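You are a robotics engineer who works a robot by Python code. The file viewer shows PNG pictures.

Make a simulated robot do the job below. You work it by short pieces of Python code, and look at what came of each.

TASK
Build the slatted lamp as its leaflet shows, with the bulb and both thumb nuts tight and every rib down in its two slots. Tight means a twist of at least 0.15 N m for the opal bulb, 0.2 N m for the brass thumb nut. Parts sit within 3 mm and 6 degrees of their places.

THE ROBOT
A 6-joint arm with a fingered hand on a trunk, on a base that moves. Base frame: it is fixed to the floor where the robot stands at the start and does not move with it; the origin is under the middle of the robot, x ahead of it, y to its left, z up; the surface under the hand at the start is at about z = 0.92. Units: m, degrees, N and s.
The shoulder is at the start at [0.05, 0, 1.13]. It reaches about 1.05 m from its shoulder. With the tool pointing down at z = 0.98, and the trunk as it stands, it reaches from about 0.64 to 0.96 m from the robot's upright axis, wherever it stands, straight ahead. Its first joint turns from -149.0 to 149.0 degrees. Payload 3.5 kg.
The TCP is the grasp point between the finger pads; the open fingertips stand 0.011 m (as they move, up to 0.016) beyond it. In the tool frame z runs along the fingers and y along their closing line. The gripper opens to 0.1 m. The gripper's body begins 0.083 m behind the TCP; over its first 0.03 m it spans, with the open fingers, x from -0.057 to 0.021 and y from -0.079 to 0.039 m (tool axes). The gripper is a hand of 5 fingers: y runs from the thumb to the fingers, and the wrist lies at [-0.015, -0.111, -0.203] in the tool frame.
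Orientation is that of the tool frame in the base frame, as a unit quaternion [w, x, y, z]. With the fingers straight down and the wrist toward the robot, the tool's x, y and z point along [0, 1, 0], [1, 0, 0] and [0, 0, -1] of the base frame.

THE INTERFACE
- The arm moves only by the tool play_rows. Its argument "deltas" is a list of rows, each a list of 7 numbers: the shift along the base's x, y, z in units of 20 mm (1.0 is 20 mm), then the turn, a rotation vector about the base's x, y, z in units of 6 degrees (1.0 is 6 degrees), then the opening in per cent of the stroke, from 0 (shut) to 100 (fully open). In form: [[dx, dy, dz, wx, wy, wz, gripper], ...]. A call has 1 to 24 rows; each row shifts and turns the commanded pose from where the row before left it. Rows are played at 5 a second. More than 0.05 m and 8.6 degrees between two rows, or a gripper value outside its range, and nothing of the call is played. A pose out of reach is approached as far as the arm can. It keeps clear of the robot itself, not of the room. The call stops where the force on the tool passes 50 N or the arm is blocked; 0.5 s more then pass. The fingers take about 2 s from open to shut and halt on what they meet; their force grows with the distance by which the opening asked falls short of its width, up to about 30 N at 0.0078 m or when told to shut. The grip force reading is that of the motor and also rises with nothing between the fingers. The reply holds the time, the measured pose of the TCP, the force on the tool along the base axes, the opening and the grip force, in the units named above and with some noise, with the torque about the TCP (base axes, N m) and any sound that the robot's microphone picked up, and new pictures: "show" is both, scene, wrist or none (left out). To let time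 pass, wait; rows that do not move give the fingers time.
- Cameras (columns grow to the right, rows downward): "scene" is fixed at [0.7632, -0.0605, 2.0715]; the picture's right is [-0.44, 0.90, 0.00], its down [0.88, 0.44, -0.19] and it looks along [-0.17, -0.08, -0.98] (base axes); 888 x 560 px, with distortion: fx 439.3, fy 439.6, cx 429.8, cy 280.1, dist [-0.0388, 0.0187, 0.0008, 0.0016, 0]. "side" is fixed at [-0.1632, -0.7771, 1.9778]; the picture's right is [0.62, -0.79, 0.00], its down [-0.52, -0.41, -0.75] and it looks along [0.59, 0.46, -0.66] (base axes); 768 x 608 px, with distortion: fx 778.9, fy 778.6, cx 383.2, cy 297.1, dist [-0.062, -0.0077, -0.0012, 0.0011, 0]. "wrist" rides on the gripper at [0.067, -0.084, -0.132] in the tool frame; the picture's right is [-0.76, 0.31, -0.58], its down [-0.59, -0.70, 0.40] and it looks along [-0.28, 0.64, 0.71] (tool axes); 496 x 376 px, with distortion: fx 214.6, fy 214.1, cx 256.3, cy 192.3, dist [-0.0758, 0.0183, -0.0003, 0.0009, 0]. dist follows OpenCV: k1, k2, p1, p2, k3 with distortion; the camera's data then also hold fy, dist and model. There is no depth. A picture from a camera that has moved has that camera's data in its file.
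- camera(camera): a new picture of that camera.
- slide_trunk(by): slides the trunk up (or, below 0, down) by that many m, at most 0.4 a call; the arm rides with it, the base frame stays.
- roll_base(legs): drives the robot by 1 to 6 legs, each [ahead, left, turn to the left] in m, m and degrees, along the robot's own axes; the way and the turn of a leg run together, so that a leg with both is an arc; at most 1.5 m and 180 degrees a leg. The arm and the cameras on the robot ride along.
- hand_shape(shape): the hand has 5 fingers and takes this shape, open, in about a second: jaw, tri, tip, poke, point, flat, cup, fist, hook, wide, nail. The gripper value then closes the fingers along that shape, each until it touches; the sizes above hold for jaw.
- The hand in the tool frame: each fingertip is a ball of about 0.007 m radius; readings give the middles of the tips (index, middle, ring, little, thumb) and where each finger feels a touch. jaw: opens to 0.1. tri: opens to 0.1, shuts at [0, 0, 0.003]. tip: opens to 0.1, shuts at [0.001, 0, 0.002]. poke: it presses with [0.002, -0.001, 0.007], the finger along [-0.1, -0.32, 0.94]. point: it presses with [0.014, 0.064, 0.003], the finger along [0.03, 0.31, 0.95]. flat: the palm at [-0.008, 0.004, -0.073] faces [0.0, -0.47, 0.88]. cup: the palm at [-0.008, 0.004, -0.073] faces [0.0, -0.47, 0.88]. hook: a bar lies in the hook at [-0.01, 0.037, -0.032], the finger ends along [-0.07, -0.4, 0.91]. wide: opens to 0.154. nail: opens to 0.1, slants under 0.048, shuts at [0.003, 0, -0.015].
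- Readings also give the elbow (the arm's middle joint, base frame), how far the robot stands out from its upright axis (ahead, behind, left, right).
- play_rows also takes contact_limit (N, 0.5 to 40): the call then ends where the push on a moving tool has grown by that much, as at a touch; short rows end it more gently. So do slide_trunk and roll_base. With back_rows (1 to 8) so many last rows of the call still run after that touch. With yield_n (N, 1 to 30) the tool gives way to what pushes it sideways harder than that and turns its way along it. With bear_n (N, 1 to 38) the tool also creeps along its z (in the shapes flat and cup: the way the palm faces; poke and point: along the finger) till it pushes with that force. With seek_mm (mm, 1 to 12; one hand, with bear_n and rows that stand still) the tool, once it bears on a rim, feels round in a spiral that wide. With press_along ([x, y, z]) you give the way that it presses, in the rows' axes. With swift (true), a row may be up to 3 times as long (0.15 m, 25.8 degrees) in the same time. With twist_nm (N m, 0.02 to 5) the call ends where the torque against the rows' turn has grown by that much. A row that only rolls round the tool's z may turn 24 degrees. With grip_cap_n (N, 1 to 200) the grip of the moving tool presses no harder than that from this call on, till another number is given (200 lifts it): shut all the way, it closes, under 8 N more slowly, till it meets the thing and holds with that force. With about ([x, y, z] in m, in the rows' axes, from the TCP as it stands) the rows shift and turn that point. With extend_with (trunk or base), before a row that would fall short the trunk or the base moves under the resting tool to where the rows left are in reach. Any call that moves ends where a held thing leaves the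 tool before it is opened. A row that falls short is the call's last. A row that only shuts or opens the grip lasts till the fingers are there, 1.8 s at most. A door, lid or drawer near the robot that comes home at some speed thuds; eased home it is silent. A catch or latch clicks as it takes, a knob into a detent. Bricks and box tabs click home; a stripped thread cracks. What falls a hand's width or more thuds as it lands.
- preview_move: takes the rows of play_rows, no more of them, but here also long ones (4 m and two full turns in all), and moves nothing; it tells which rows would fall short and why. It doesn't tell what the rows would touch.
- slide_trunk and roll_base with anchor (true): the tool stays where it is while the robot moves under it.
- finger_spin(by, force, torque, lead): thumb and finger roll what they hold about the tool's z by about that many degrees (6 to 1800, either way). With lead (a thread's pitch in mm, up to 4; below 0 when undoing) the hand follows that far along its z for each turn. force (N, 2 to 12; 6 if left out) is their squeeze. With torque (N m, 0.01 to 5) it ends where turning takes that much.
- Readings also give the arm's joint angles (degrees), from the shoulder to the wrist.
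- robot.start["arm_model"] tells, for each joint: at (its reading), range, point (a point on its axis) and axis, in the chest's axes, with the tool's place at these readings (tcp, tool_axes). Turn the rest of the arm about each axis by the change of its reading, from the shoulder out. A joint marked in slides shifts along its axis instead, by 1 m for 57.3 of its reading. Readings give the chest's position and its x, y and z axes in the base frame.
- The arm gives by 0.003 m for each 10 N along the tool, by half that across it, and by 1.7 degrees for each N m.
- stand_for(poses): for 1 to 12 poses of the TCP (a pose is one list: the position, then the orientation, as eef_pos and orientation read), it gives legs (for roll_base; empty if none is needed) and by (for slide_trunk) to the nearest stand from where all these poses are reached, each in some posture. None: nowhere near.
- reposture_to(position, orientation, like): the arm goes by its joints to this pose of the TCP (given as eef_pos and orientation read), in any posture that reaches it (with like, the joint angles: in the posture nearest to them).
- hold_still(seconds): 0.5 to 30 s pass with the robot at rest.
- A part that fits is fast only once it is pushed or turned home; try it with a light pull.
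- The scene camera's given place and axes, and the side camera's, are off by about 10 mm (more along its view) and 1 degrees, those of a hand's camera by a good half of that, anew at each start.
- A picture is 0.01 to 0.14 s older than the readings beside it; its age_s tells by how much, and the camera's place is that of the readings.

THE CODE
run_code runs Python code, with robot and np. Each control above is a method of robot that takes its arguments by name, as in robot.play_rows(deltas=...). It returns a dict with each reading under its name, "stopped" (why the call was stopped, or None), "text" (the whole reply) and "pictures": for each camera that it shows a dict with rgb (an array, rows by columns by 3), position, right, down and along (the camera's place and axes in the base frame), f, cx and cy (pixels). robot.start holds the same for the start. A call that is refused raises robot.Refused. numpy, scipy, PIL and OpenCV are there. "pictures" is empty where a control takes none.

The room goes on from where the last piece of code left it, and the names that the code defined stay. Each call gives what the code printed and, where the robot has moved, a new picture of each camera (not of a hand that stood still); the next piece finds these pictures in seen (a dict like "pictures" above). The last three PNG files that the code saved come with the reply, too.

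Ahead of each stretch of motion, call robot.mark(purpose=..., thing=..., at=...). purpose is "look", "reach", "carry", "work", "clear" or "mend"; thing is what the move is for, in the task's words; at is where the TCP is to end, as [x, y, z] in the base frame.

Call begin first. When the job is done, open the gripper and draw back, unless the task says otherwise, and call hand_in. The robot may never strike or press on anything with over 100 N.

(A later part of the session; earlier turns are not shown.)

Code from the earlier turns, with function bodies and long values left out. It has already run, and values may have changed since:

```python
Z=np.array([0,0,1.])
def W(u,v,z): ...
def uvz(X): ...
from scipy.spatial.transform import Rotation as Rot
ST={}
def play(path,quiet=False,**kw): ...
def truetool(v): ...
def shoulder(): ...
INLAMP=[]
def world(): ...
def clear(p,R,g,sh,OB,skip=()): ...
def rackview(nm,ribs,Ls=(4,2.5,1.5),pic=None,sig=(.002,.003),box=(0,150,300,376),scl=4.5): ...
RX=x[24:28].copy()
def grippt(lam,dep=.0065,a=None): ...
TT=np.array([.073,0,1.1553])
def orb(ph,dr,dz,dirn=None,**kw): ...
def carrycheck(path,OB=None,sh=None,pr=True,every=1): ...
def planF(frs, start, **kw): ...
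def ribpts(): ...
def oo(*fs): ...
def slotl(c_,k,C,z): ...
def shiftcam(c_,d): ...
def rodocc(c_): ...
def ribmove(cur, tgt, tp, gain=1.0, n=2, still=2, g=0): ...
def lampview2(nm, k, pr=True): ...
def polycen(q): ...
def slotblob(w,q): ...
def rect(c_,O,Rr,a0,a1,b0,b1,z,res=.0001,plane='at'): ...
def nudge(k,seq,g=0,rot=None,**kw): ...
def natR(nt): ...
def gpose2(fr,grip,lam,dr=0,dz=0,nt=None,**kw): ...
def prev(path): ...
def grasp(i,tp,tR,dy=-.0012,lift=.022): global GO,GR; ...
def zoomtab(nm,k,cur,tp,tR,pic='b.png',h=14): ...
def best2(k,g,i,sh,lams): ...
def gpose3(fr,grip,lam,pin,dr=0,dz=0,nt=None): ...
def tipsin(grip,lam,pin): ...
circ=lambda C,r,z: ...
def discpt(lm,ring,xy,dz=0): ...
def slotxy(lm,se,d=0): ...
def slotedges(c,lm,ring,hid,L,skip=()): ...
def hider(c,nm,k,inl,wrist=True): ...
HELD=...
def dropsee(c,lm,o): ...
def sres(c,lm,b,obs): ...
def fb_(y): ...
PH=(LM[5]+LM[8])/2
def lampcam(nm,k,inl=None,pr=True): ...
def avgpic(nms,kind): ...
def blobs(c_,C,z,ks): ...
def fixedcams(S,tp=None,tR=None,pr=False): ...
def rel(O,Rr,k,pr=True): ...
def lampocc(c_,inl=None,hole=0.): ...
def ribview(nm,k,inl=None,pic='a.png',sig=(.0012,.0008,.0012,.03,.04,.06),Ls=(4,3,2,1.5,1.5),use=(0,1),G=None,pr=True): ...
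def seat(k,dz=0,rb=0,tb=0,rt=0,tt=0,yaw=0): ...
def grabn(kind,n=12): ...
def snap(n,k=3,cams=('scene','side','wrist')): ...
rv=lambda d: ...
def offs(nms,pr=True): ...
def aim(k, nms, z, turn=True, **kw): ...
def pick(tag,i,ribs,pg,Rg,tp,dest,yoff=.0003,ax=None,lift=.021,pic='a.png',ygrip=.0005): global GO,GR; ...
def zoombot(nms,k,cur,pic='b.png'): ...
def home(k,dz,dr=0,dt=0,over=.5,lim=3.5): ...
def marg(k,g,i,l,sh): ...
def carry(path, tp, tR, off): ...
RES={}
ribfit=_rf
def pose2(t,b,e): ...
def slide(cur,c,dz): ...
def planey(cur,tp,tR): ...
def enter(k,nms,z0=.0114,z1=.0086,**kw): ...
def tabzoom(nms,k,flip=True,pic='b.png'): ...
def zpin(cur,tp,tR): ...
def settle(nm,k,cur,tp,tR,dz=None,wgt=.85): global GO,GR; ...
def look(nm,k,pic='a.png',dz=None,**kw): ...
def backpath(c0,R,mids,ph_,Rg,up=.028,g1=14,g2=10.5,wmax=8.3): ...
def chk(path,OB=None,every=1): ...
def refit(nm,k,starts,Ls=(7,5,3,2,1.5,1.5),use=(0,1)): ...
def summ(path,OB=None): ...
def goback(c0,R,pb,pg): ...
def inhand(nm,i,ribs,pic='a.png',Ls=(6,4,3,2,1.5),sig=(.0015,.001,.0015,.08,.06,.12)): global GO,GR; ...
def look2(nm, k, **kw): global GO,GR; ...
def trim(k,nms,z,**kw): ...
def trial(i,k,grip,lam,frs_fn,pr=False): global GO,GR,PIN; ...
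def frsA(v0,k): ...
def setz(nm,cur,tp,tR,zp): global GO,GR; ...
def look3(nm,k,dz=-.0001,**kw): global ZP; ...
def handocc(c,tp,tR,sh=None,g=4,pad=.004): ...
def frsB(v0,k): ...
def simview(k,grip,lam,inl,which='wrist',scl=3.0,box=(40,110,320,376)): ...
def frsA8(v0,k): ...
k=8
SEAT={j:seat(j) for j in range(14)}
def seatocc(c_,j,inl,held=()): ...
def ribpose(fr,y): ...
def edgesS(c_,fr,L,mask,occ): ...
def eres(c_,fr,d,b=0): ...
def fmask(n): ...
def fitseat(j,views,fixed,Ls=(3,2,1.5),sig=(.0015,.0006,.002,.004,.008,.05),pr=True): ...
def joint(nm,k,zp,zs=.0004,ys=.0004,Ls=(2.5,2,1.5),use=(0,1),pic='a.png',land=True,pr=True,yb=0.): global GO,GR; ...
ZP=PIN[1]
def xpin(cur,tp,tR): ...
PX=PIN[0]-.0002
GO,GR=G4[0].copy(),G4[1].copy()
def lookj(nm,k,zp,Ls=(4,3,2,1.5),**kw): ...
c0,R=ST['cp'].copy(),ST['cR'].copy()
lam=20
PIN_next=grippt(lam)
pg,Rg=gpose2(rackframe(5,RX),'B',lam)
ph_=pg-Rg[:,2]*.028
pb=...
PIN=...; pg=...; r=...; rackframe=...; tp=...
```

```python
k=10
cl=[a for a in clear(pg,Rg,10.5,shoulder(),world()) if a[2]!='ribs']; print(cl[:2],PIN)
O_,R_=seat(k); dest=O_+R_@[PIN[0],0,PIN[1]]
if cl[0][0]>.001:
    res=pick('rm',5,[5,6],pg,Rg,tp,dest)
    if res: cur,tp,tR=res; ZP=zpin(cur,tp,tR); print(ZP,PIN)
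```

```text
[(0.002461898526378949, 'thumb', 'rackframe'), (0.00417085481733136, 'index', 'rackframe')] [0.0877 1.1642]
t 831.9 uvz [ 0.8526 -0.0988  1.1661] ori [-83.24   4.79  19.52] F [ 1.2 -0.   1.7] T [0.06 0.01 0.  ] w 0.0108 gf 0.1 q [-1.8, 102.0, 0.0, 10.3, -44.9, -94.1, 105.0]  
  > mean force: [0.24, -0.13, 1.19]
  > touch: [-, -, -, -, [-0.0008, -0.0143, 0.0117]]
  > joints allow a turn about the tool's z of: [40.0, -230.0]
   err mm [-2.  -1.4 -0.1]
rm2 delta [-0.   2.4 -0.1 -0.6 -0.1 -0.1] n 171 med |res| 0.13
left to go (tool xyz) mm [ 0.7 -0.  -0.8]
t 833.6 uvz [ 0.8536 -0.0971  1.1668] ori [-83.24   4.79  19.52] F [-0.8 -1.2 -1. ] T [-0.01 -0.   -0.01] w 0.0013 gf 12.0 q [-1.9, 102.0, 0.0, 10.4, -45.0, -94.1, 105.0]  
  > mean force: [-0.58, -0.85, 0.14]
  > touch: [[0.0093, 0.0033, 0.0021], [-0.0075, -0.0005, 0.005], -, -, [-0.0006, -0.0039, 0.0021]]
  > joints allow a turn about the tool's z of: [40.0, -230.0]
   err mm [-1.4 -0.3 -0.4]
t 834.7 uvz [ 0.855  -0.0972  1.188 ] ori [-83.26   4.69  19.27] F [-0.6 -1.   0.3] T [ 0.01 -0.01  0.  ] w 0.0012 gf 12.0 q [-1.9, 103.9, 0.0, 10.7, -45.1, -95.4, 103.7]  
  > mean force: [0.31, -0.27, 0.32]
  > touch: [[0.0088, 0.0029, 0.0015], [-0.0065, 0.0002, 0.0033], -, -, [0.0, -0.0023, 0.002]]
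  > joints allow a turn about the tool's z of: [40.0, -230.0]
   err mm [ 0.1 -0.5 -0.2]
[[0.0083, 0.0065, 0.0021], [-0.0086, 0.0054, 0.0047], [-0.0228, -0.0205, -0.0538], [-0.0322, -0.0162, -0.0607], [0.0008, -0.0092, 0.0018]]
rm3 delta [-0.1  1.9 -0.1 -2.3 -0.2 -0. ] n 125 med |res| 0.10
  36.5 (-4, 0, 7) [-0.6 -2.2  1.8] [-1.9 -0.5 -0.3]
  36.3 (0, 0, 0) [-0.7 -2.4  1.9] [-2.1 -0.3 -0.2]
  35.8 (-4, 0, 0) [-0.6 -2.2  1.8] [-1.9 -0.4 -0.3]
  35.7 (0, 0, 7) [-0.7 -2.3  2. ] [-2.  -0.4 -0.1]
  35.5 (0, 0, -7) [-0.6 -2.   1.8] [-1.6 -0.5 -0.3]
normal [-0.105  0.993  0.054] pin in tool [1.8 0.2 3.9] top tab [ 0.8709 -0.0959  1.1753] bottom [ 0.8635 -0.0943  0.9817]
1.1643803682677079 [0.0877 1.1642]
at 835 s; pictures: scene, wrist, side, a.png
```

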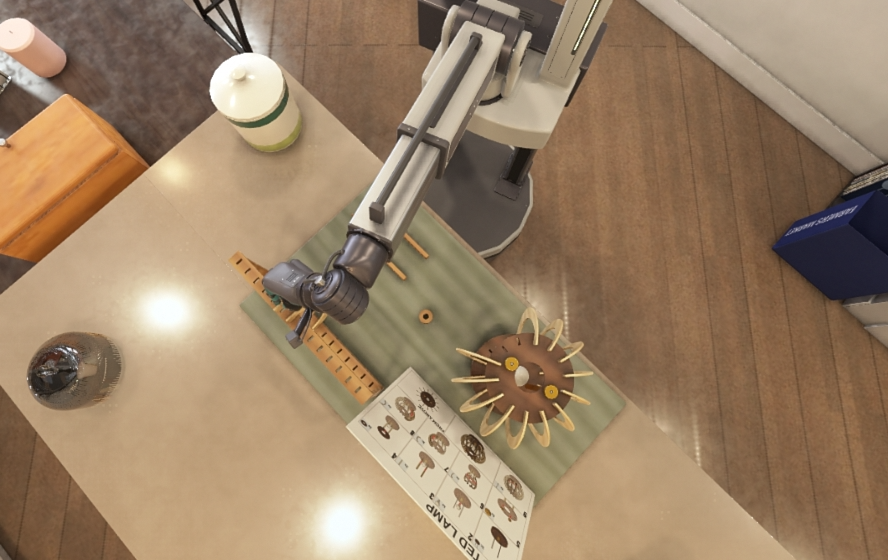

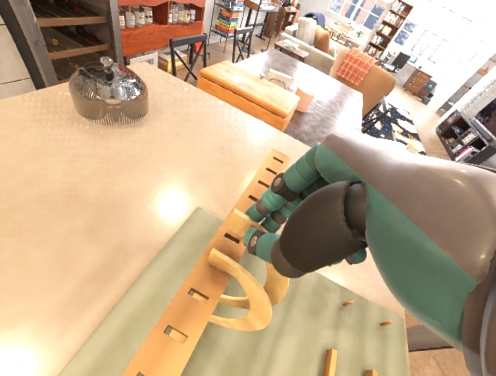

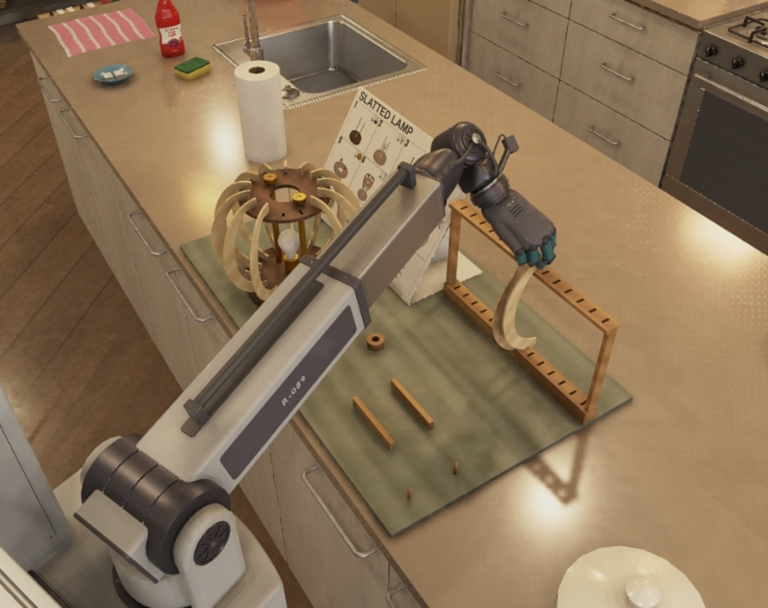

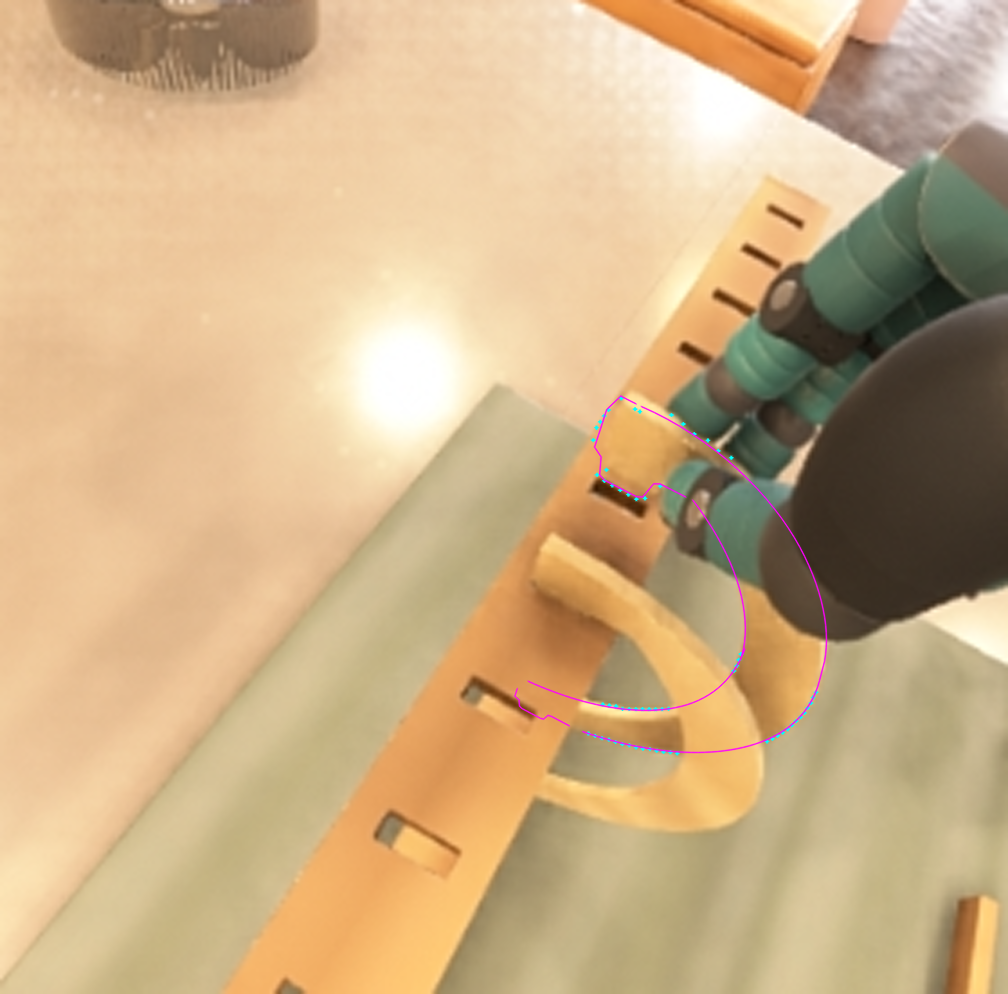

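```python
phi=PH+k*360/14; v0=uvz(cur[0]+cur[1]@TT)[1]; ZP=1.1643
frs=frsB(v0,k); frs[-1]=seat(k,.0135); frs[-2]=orb(phi,.003,.019)
path=planF(frs,cur,wmax=8.2); cc=carrycheck(path,pr=False); print(len(path),cc)
def lookm(nm,k,zp,**kw):
    # several starts on the wrist picture, then the joint fit
    global GO,GR
    snap(nm); c=lampcam(nm,k,INLAMP,False); tp,tR=truetool(nm); O0,R0=tp+tR@GO,tR@GR; pin=np.array([PIN[0],0,PIN[1]]); P=O0+R0@pin; res=[]; print(' prior',end=''); rel(O0,R0,k)
    for s in [(0,0,0),(2.5,0,0),(-2.5,0,0),(0,0,4),(0,0,-4),(0,2,0),(0,-2,0)]:
        R1=R0@Rot.from_rotvec(np.radians(s)).as_matrix(); O,Rr,DD=ribfit(c,P-R1@pin,R1,PIN,Ls=(6,4,3,2,1.5),sig=(.0012,.0008,.0006,.06,.06,.08),mask=fmask(nm),occ=seatocc(c,k,INLAMP),pr=False)
        res.append((float((RES['w']*np.exp(-(RES['e']/.4)**2)).sum()),s,O,Rr))
    print([(round(a[0]),np.degrees(Rot.from_matrix(R0.T@a[3]).as_rotvec()).round(1).tolist()) for a in res]); b=max(res,key=lambda a:a[0]); GO,GR=tR.T@(b[2]-tp),tR.T@b[3]
    out=joint(nm,k,zp,Ls=(3,2,1.5),**kw); offs([nm]); print(GR[:,1].round(3)); return out
if cc[0].min()>4 and cc[1][0]>.0015:
    r=carry(path,tp,tR,W(-.6,1.6,1.8)*1e-3)
    if r and not r['stopped']: cur,tp,tR=lookm('rm4',k,ZP,sw=.4)
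```

```text
16 (array([18.9,  9. ]), (0.002513973877503869, 'rib', 'lamp'), (0.015547280600012262, 'thumb', 'lamp'))
t 838.4 uvz [0.6092 0.2596 1.1795] ori [ 2.47  5.41 21.63] F [ 0.4  0.3 -0.1] T [-0.    0.03  0.  ] w 0.0012 gf 12.2 q [-30.3, 106.2, 0.0, 2.4, -20.0, -63.8, 57.2]  
  > mean force: [0.46, 0.1, -0.14]
  > touch: [[0.0091, 0.0029, 0.0016], [-0.0076, 0.001, 0.0027], -, -, [0.0, -0.0033, 0.0016]]
  > joints allow a turn about the tool's z of: [90.0, -170.0]
   err mm [-2.7  0.2  0.6]
 prior   bottom (r,t,z) mm [ 0.72 -1.47 12.34]  top [ 0.05 -1.5  12.47]  rot (e,t,z) [ 0.17 -0.35 -0.29]
[(73, [0.0, 2.5, -1.9]), (73, [-0.0, 2.5, -1.8]), (72, [-0.0, 2.5, -1.9]), (69, [-0.3, 1.6, -1.6]), (73, [-0.0, 2.5, -2.1]), (73, [0.0, 2.6, -1.8]), (57, [-0.3, -2.9, -0.4])]
rm4 delta [-1.6 -0.4 -0.8 -1.7 -4.6  3.1] n [8, 19] 117 [21, 127] 728 xpin -0.26 zpin-ZP -0.98 plane-fingers 0.96 sd [0.32 0.18 0.24 0.16 0.17 0.25] turned [-0.01 -0.28  0.35]
   bottom (r,t,z) mm [-5.37 -1.2  14.28]  top [ 1.54 -1.4  14.32]  rot (e,t,z) [ 0.19  1.9  -1.82]
 off rm4 [-2.3   1.86  0.88] [-0.23 -0.06 -0.22]
[-0.131  0.99   0.045]
at 838 s; pictures: scene, wrist, side, a.png
```

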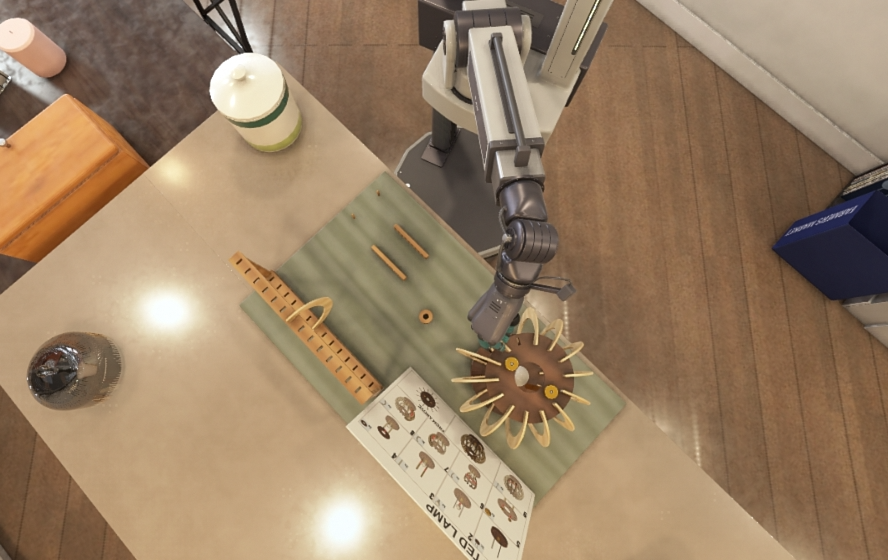

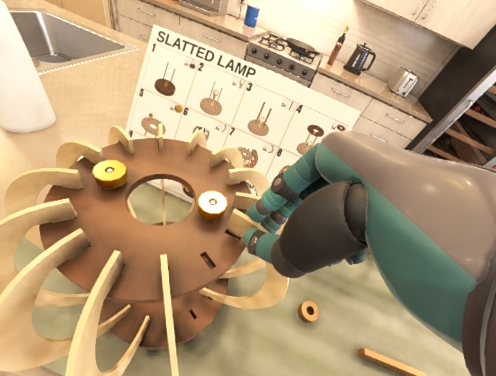

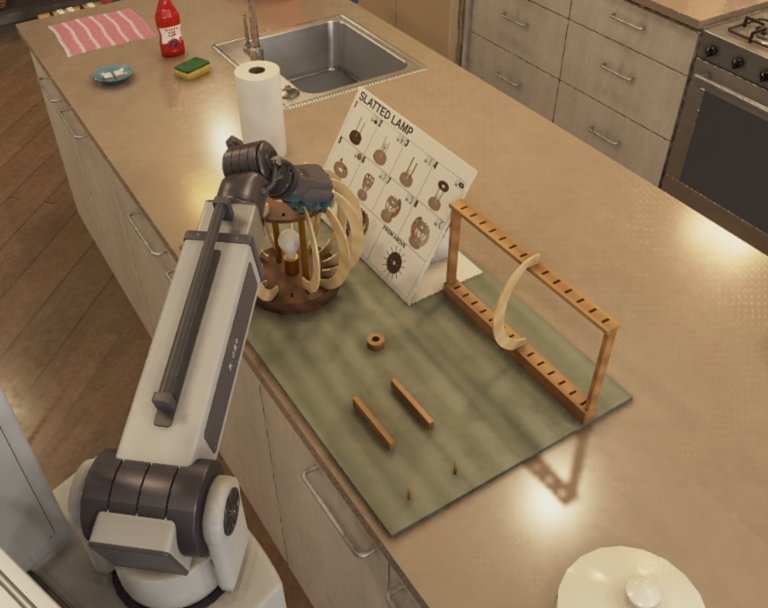

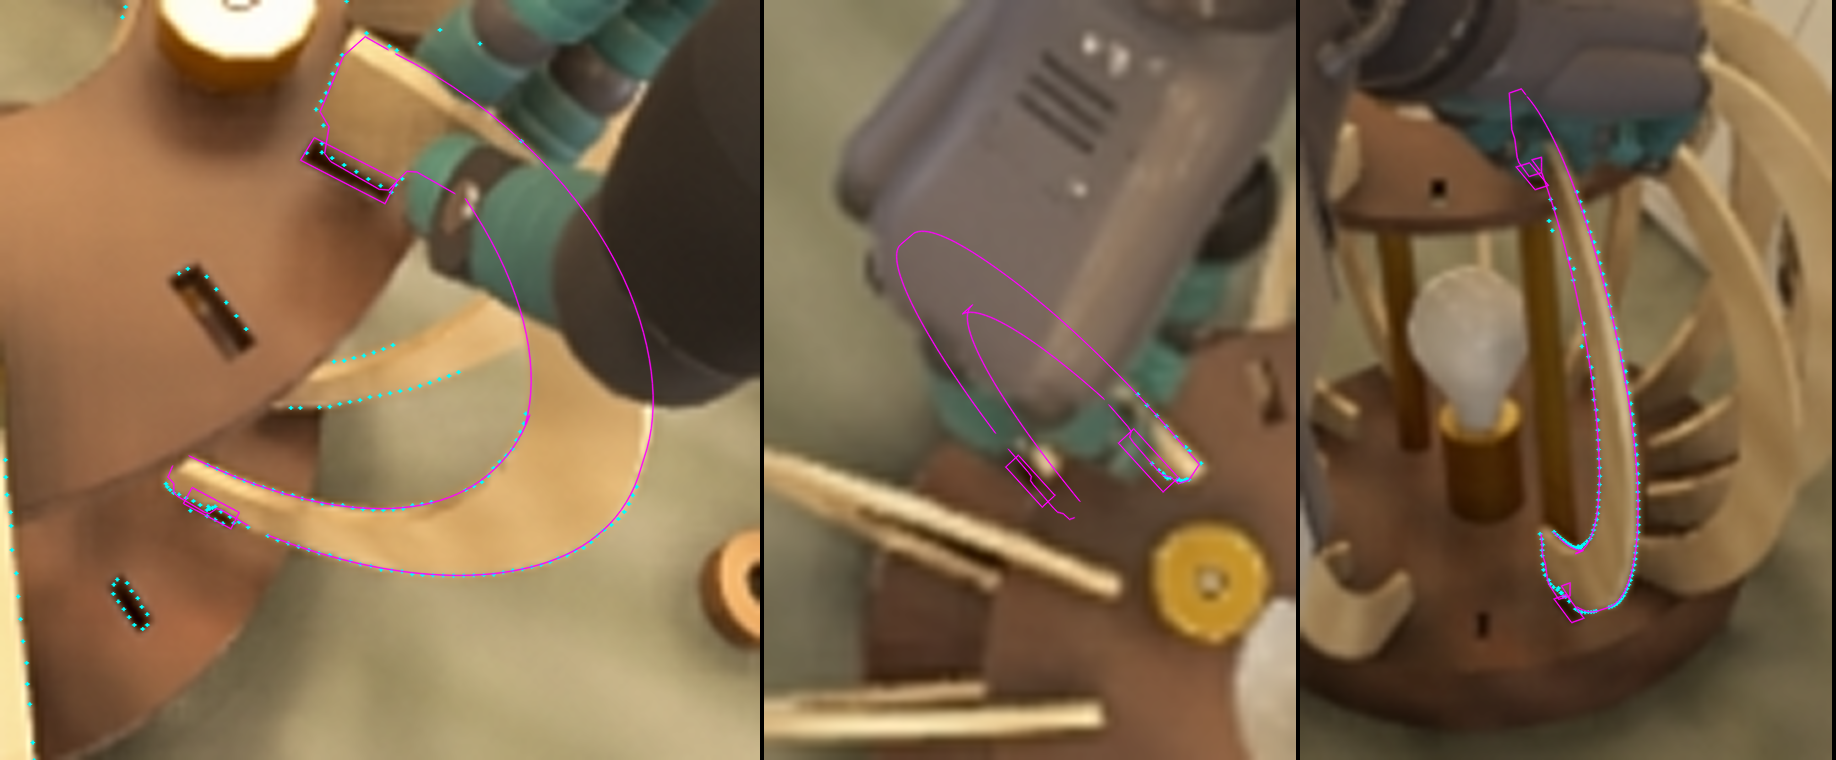

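```python
r=trim(k,['rm4'],.0125,rb=.5,rt=.4)
cur,tp,tR=lookj('rm5',k,ZP-.0004,sw=.4,yb=.0004)
```

```text
off rm4 [-2.3   1.86  0.88] [-0.23 -0.06 -0.22]
move [-1.82  1.93 -1.1 ] [-0.02 -2.08  1.81]
t 839.1 uvz [0.613  0.2615 1.1783] ori [ 4.57  5.41 19.33] F [ 0.2 -0.7  0. ] T [-0.03 -0.    0.02] w 0.0012 gf 12.2 q [-30.1, 106.2, 0.0, 2.8, -19.3, -64.5, 53.9]  
  > mean force: [-0.07, 0.28, -0.2]
  > touch: [[0.0086, 0.0034, 0.0015], [-0.0068, 0.0009, 0.0028], -, -, [-0.0002, -0.0033, 0.0024]]
  > joints allow a turn about the tool's z of: [90.0, -170.0]
   err mm [-0.9  0.5  0.5]
 prior   bottom (r,t,z) mm [ 0.57  1.19 11.77]  top [ 0.34  0.79 11.91]  rot (e,t,z) [ 0.27 -0.22  0.16]
rm5 delta [-2.7 -1.3 -0.1 -0.8 -3.9  2.5] n [7, 20] 118 [19, 129] 722 xpin -0.07 zpin-ZP -1.04 plane-fingers 0.68 sd [0.28 0.17 0.23 0.13 0.15 0.23] turned [-0.01 -0.15  0.01]
   bottom (r,t,z) mm [ 0.92  1.05 12.39]  top [ 0.19  0.69 12.52]  rot (e,t,z) [ 0.27 -0.37  0.17]
 off rm5 [-1.73  1.92  0.35] [-0.28 -0.24 -0.08]
[-0.131  0.99   0.047]
at 839 s; pictures: scene, wrist, side, a.png
```

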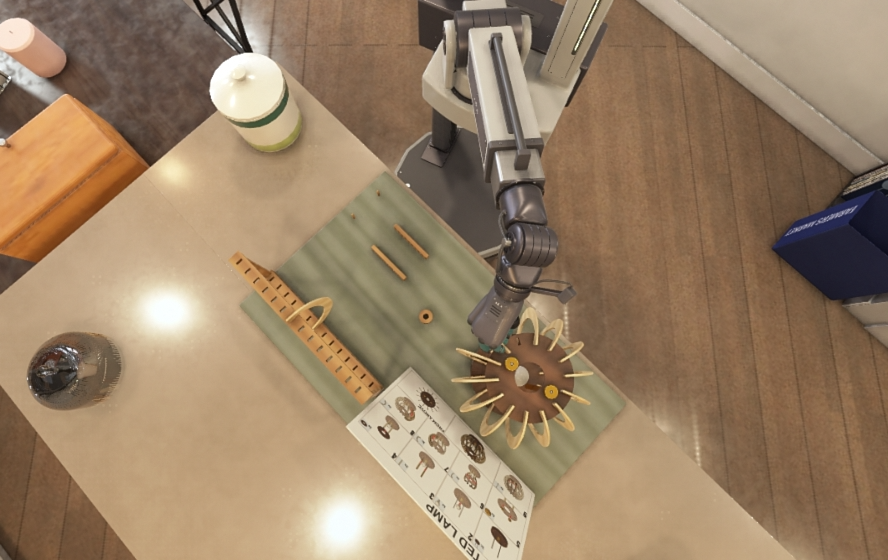

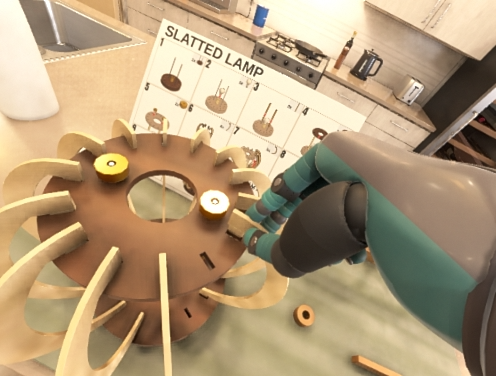

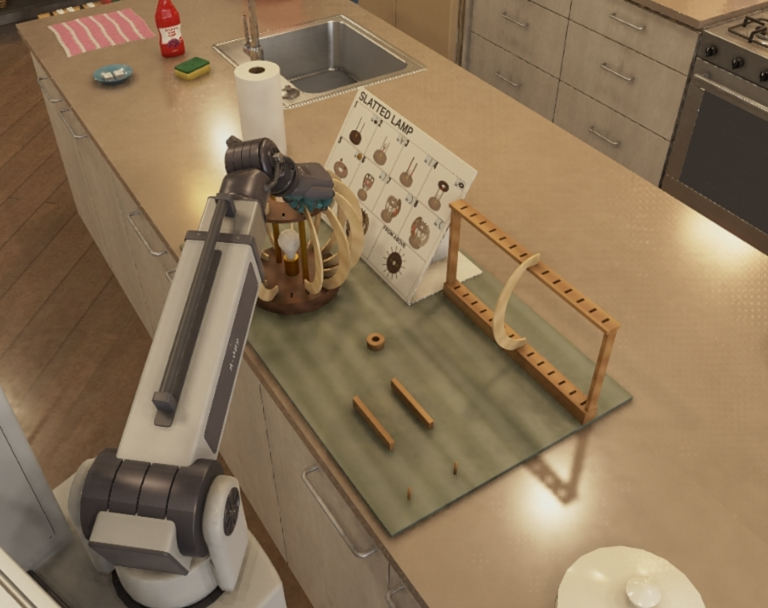

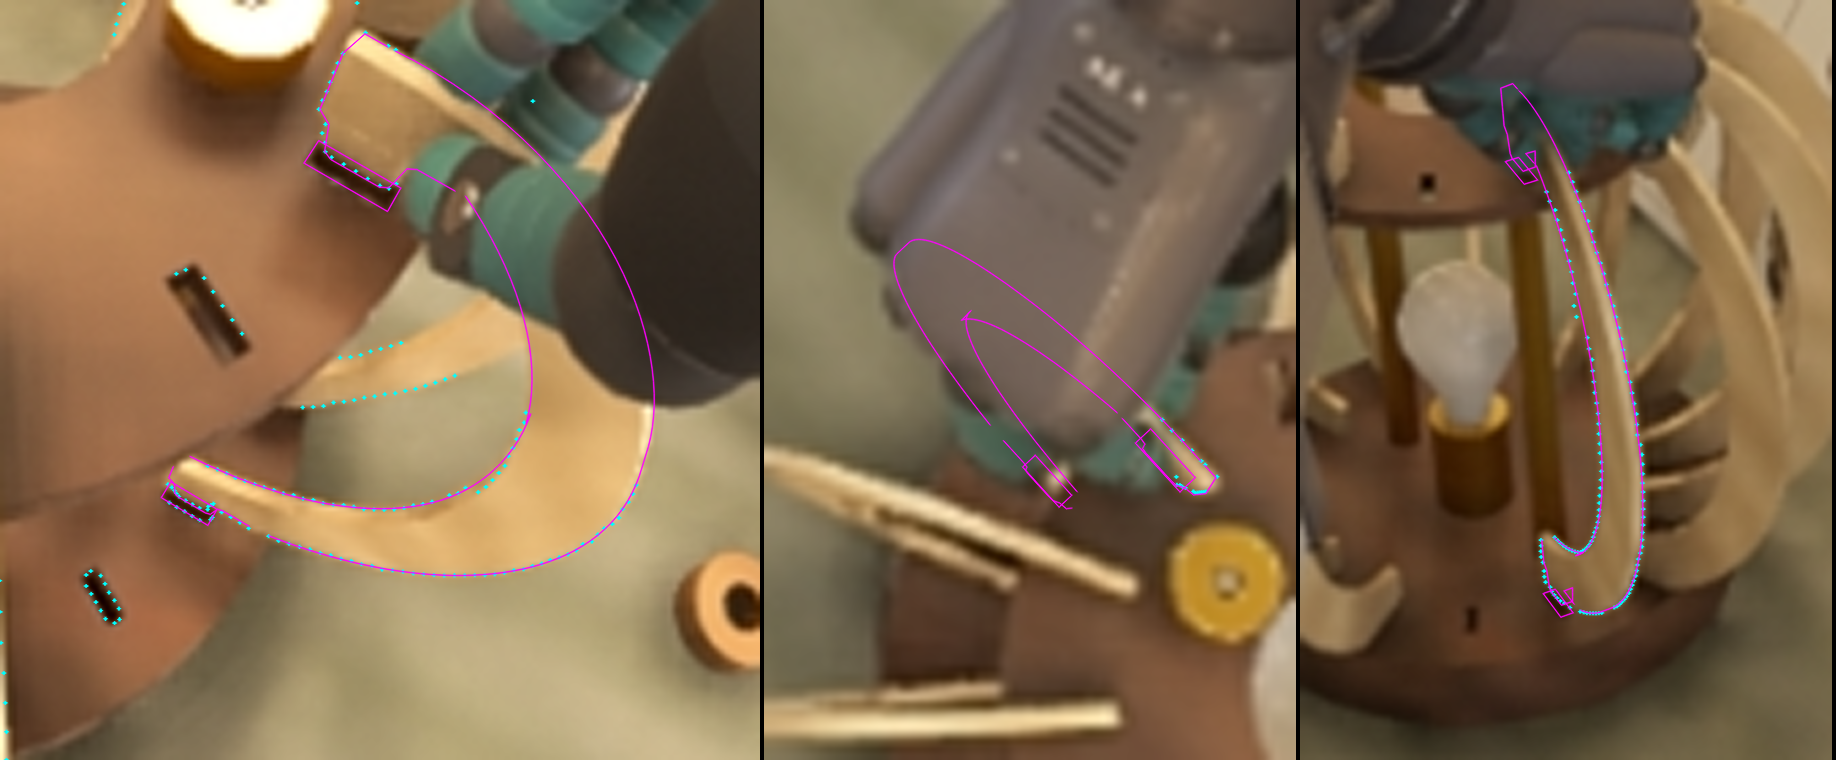

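```python
r=nudge(k,[(0,-.75,-.9)]*3)
cur,tp,tR=lookj('rm6',k,ZP-.0004,sw=.4,yb=.0004)
```

```text
t 839.8 uvz [0.6124 0.2615 1.1783] ori [ 4.57  5.41 19.33] F [-0.6 -0.5 -0.2] T [ 0.01 -0.02  0.  ] w 0.0012 gf 12.2 q [-30.2, 106.2, 0.0, 2.8, -19.4, -64.5, 54.0]  
  > mean force: [0.35, 0.31, -0.33]
  > touch: [[0.0096, 0.0035, 0.0015], [-0.0073, 0.0008, 0.0027], -, -, [-0.0004, -0.0025, 0.0025]]
  > joints allow a turn about the tool's z of: [90.0, -170.0]
   err mm [-0.7  0.4  1.4]
 prior   bottom (r,t,z) mm [ 0.83  0.52 12.  ]  top [ 0.27  0.31 12.14]  rot (e,t,z) [ 0.22 -0.32  0.13]
rm6 delta [-0.8 -1.2 -1.1 -1.9 -5.   3.6] n [7, 20] 121 [17, 129] 735 xpin -0.08 zpin-ZP -1.01 plane-fingers 0.56 sd [0.28 0.17 0.24 0.13 0.18 0.24] turned [0.09 0.01 0.07]
   bottom (r,t,z) mm [ 0.79  0.49 12.25]  top [ 0.27 -0.03 12.39]  rot (e,t,z) [ 0.31 -0.3   0.21]
 off rm6 [-1.6   1.83  1.13] [-0.25 -0.27 -0.12]
[-0.13   0.99   0.047]
at 840 s; pictures: scene, wrist, side, a.png
```

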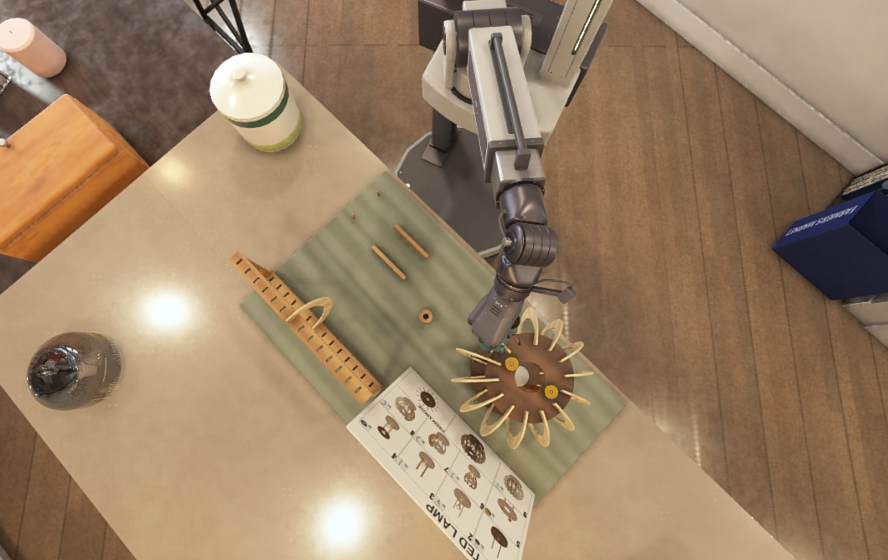

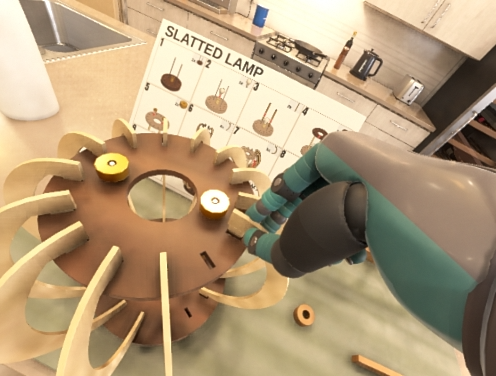

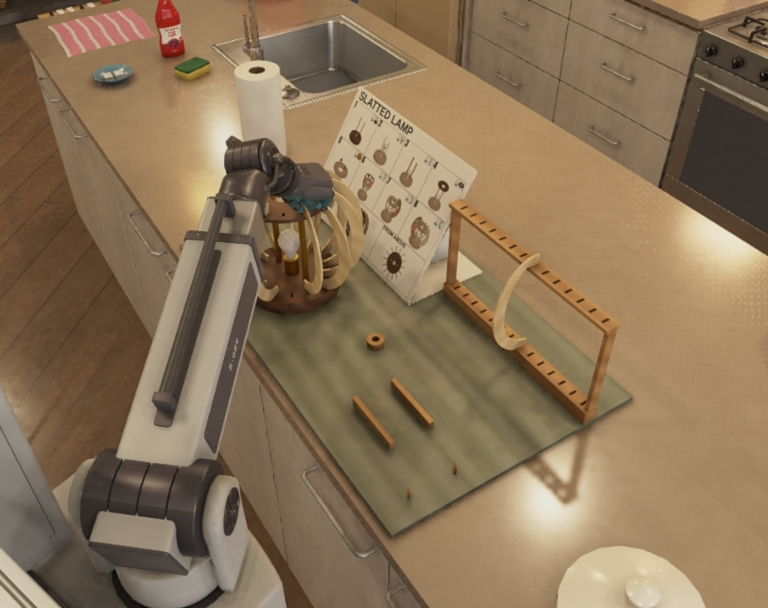

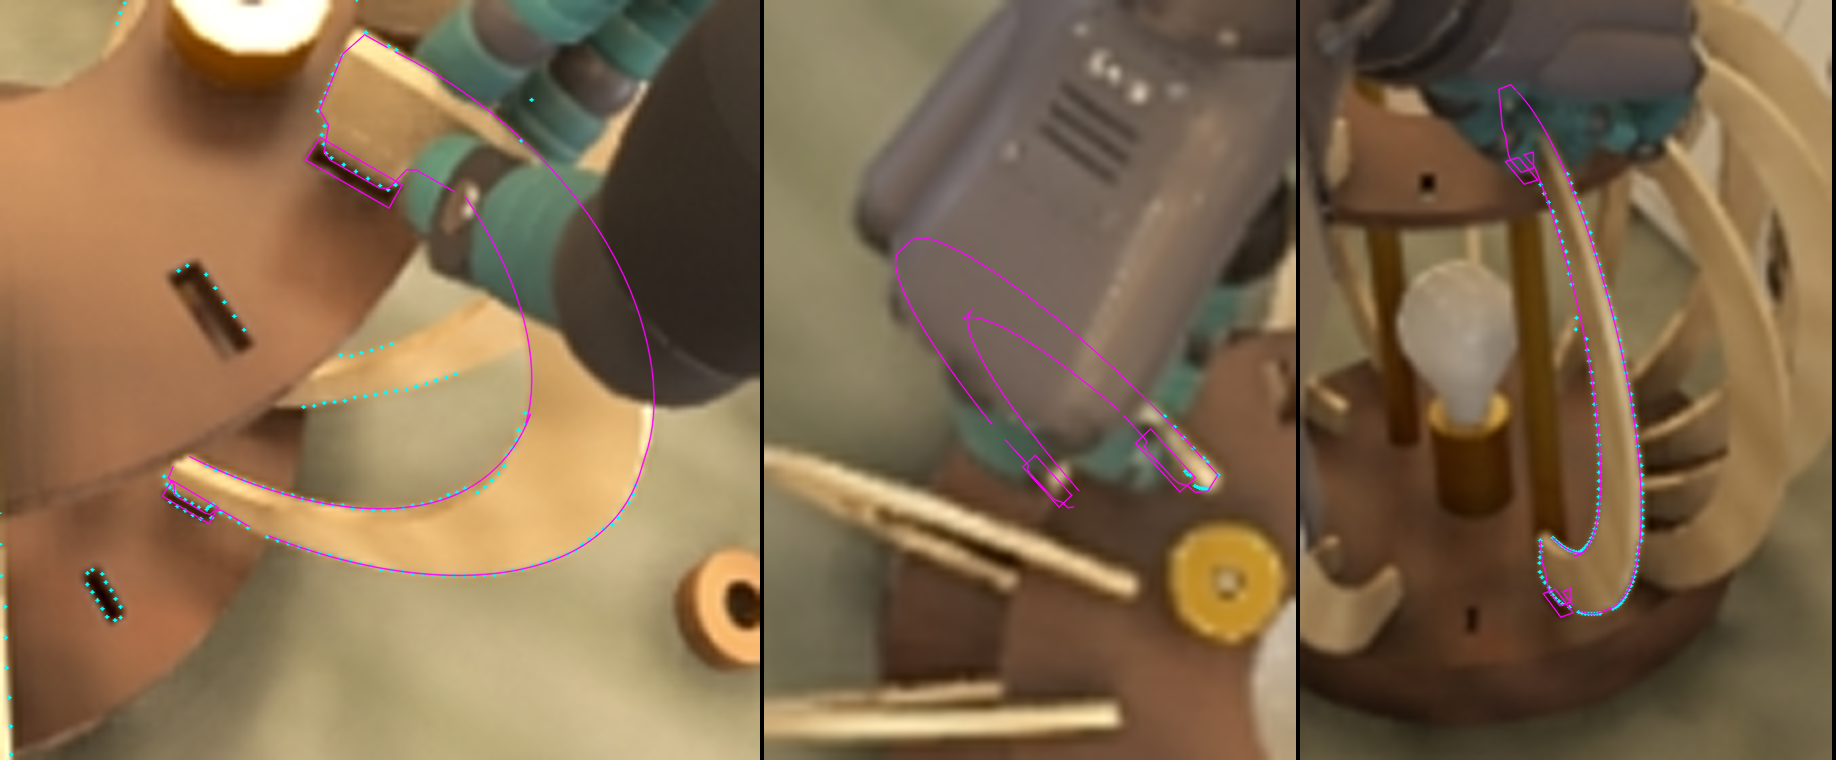

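```python
r=nudge(k,[(0,-.25,-.5),(0,-.25,-1.4),(0,-.25,-2.7),(0,-.25,-2.7),(0,-.25,-2.7)])
cur,tp,tR=lookj('rm7',k,ZP-.0004,sw=.4,yb=.0004)
```

```text
t 840.9 uvz [0.6105 0.2596 1.1759] ori [ 4.59  5.48 19.42] F [-0.2 -0.8  4.1] T [-0.01  0.01  0.  ] w 0.0 gf 12.2 q [-30.1, 106.0, 0.0, 2.7, -19.4, -64.2, 54.1]  
  > mean force: [-0.68, -0.06, 3.9]
  > touch: [[0.0087, 0.002, 0.0023], [-0.0088, -0.0002, 0.0035], -, -, [0.0001, -0.003, 0.0021]]
  > joints allow a turn about the tool's z of: [90.0, -170.0]
   err mm [-2.3 -1.5  1.7]
 prior   bottom (r,t,z) mm [ 1.78  0.   10.57]  top [ 1.38 -0.46 10.71]  rot (e,t,z) [ 0.29 -0.27  0.19]
rm7 delta [-1.9 -2.  -0.1 -3.  -3.7  5.3] n [7, 22] 118 [18, 124] 718 xpin -0.47 zpin-ZP -0.82 plane-fingers 0.05 sd [0.28 0.17 0.23 0.15 0.18 0.23] turned [ 0.62 -0.24  0.81]
   bottom (r,t,z) mm [ 2.96  2.03 10.37]  top [ 1.77 -0.53 10.47]  rot (e,t,z) [ 0.91 -0.51  1.  ]
 off rm7 [-1.96  0.79  2.16] [-0.2  -0.32 -0.1 ]
[-0.114  0.993  0.043]
at 841 s; pictures: scene, wrist, side, a.png
```

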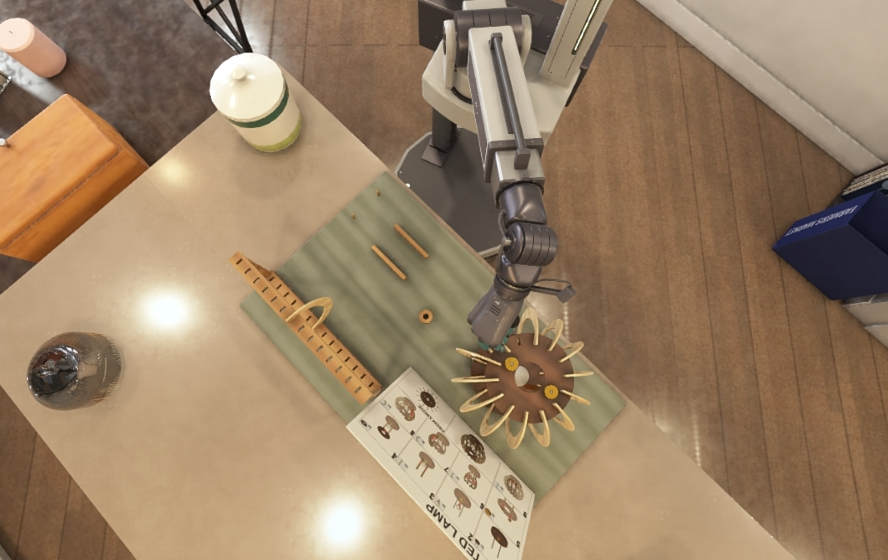

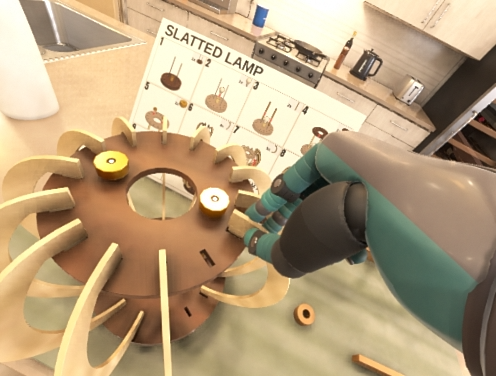

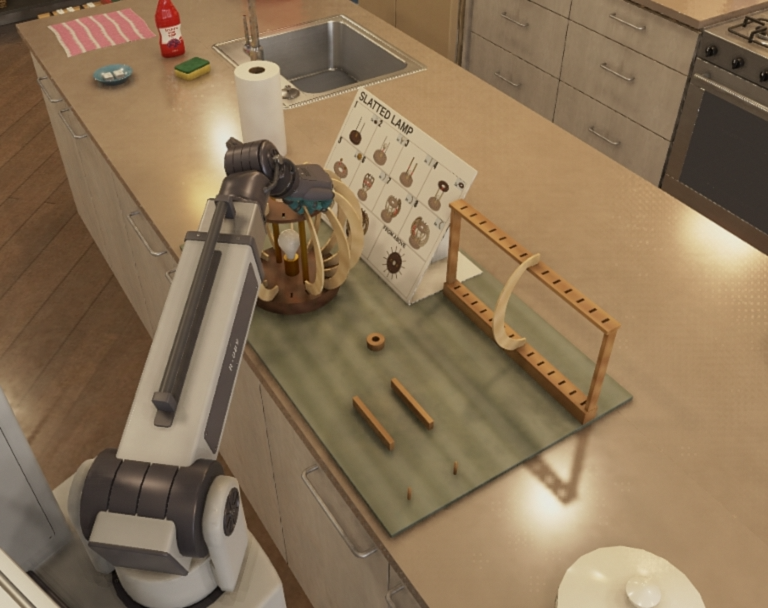

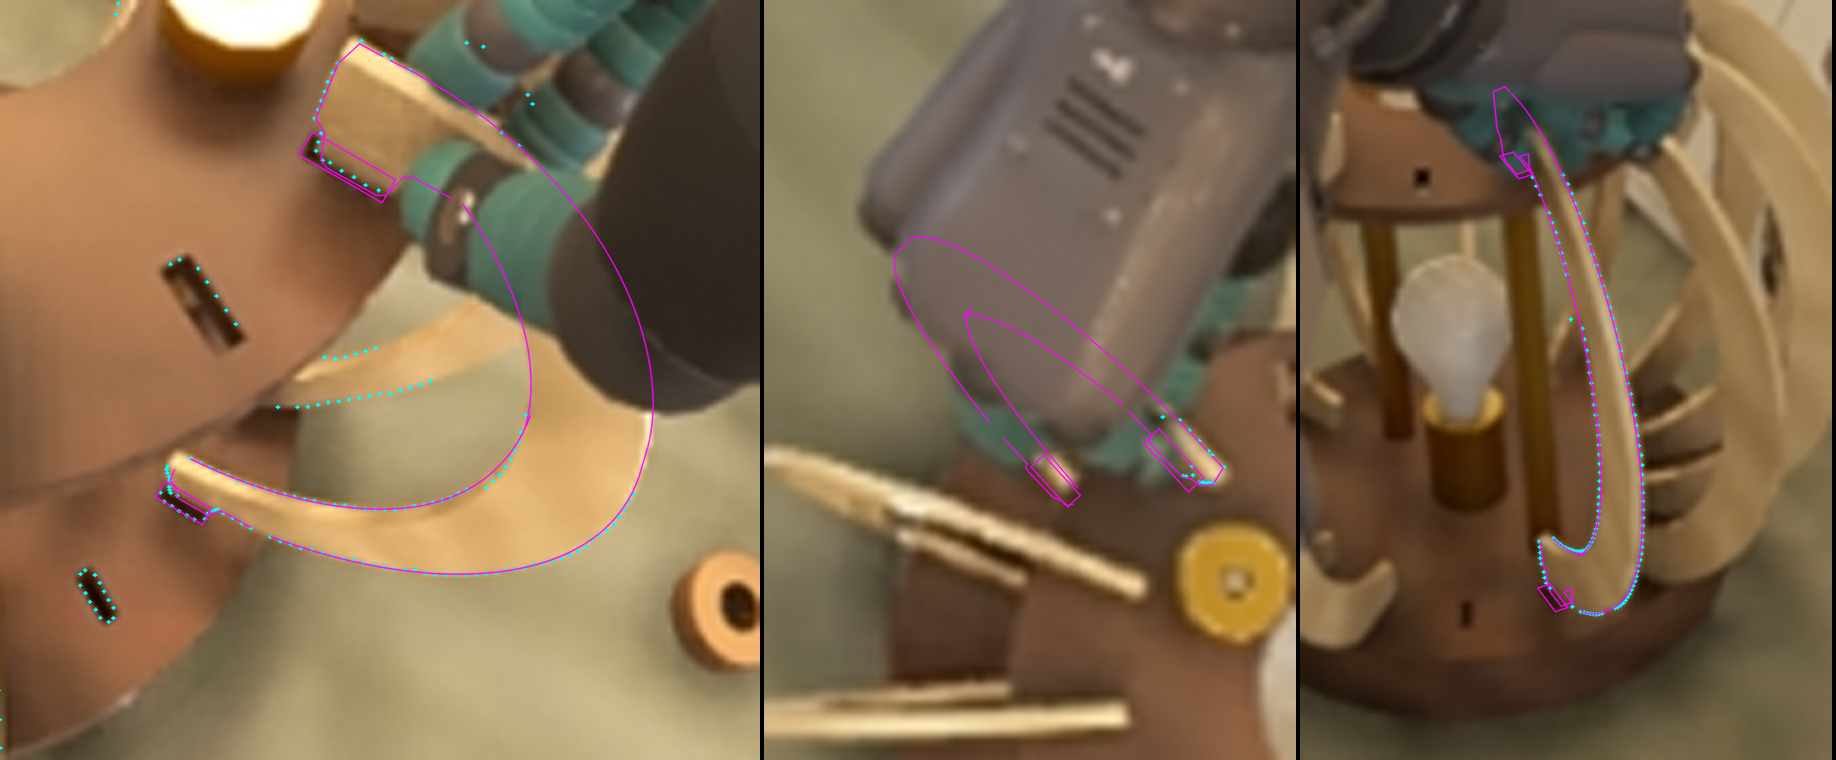

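```python
c1,Rc=aim(k,['rm4','rm5','rm6'],.0118,rb=.6,rt=.3,tt=-.1)
robot.mark(purpose='mend',thing='rib',at=[float(a) for a in c1])
r=play([(ST['cp']+Z*.0025,ST['cR'],0)]+[(c1,Rc,0)]*3)
cur,tp,tR=lookj('rm8',k,ZP-.0004,sw=.4,yb=.0004)
```

```text
off rm4 [-2.3   1.86  0.88] [-0.23 -0.06 -0.22]
 off rm5 [-1.73  1.92  0.35] [-0.28 -0.24 -0.08]
 off rm6 [-1.6   1.83  1.13] [-0.25 -0.27 -0.12]
t 841.8 uvz [0.612  0.2598 1.1778] ori [ 3.29  5.15 19.72] F [-0.2 -0.8 -0.6] T [ 0.01  0.01 -0.04] w 0.0 gf 11.7 q [-30.3, 106.1, 0.0, 2.8, -19.9, -64.7, 55.3]  
  > mean force: [0.07, -0.36, -0.4]
  > touch: [[0.0093, 0.0018, 0.0017], [-0.0092, -0.0002, 0.0034], -, -, [-0.0005, -0.0029, 0.0024]]
  > joints allow a turn about the tool's z of: [80.0, -170.0]
   err mm [-1.4 -1.6  0.8]
 prior   bottom (r,t,z) mm [ 1.09  1.89 10.93]  top [ 0.6   0.78 11.07]  rot (e,t,z) [ 0.49 -0.29 -0.07]
rm8 delta [-1.2 -0.6 -0.5 -3.5 -3.9  2.6] n [7, 20] 116 [18, 129] 711 xpin -0.50 zpin-ZP -0.61 plane-fingers -0.22 sd [0.29 0.16 0.23 0.14 0.17 0.23] turned [ 0.16 -0.32  0.26]
   bottom (r,t,z) mm [ 2.22  2.06 10.74]  top [ 0.64  0.41 10.86]  rot (e,t,z) [ 0.65 -0.62  0.19]
 off rm8 [-1.25  1.67  0.01] [-0.31 -0.5  -0.18]
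[-0.11   0.993  0.042]
at 842 s; pictures: scene, wrist, side, a.png
```

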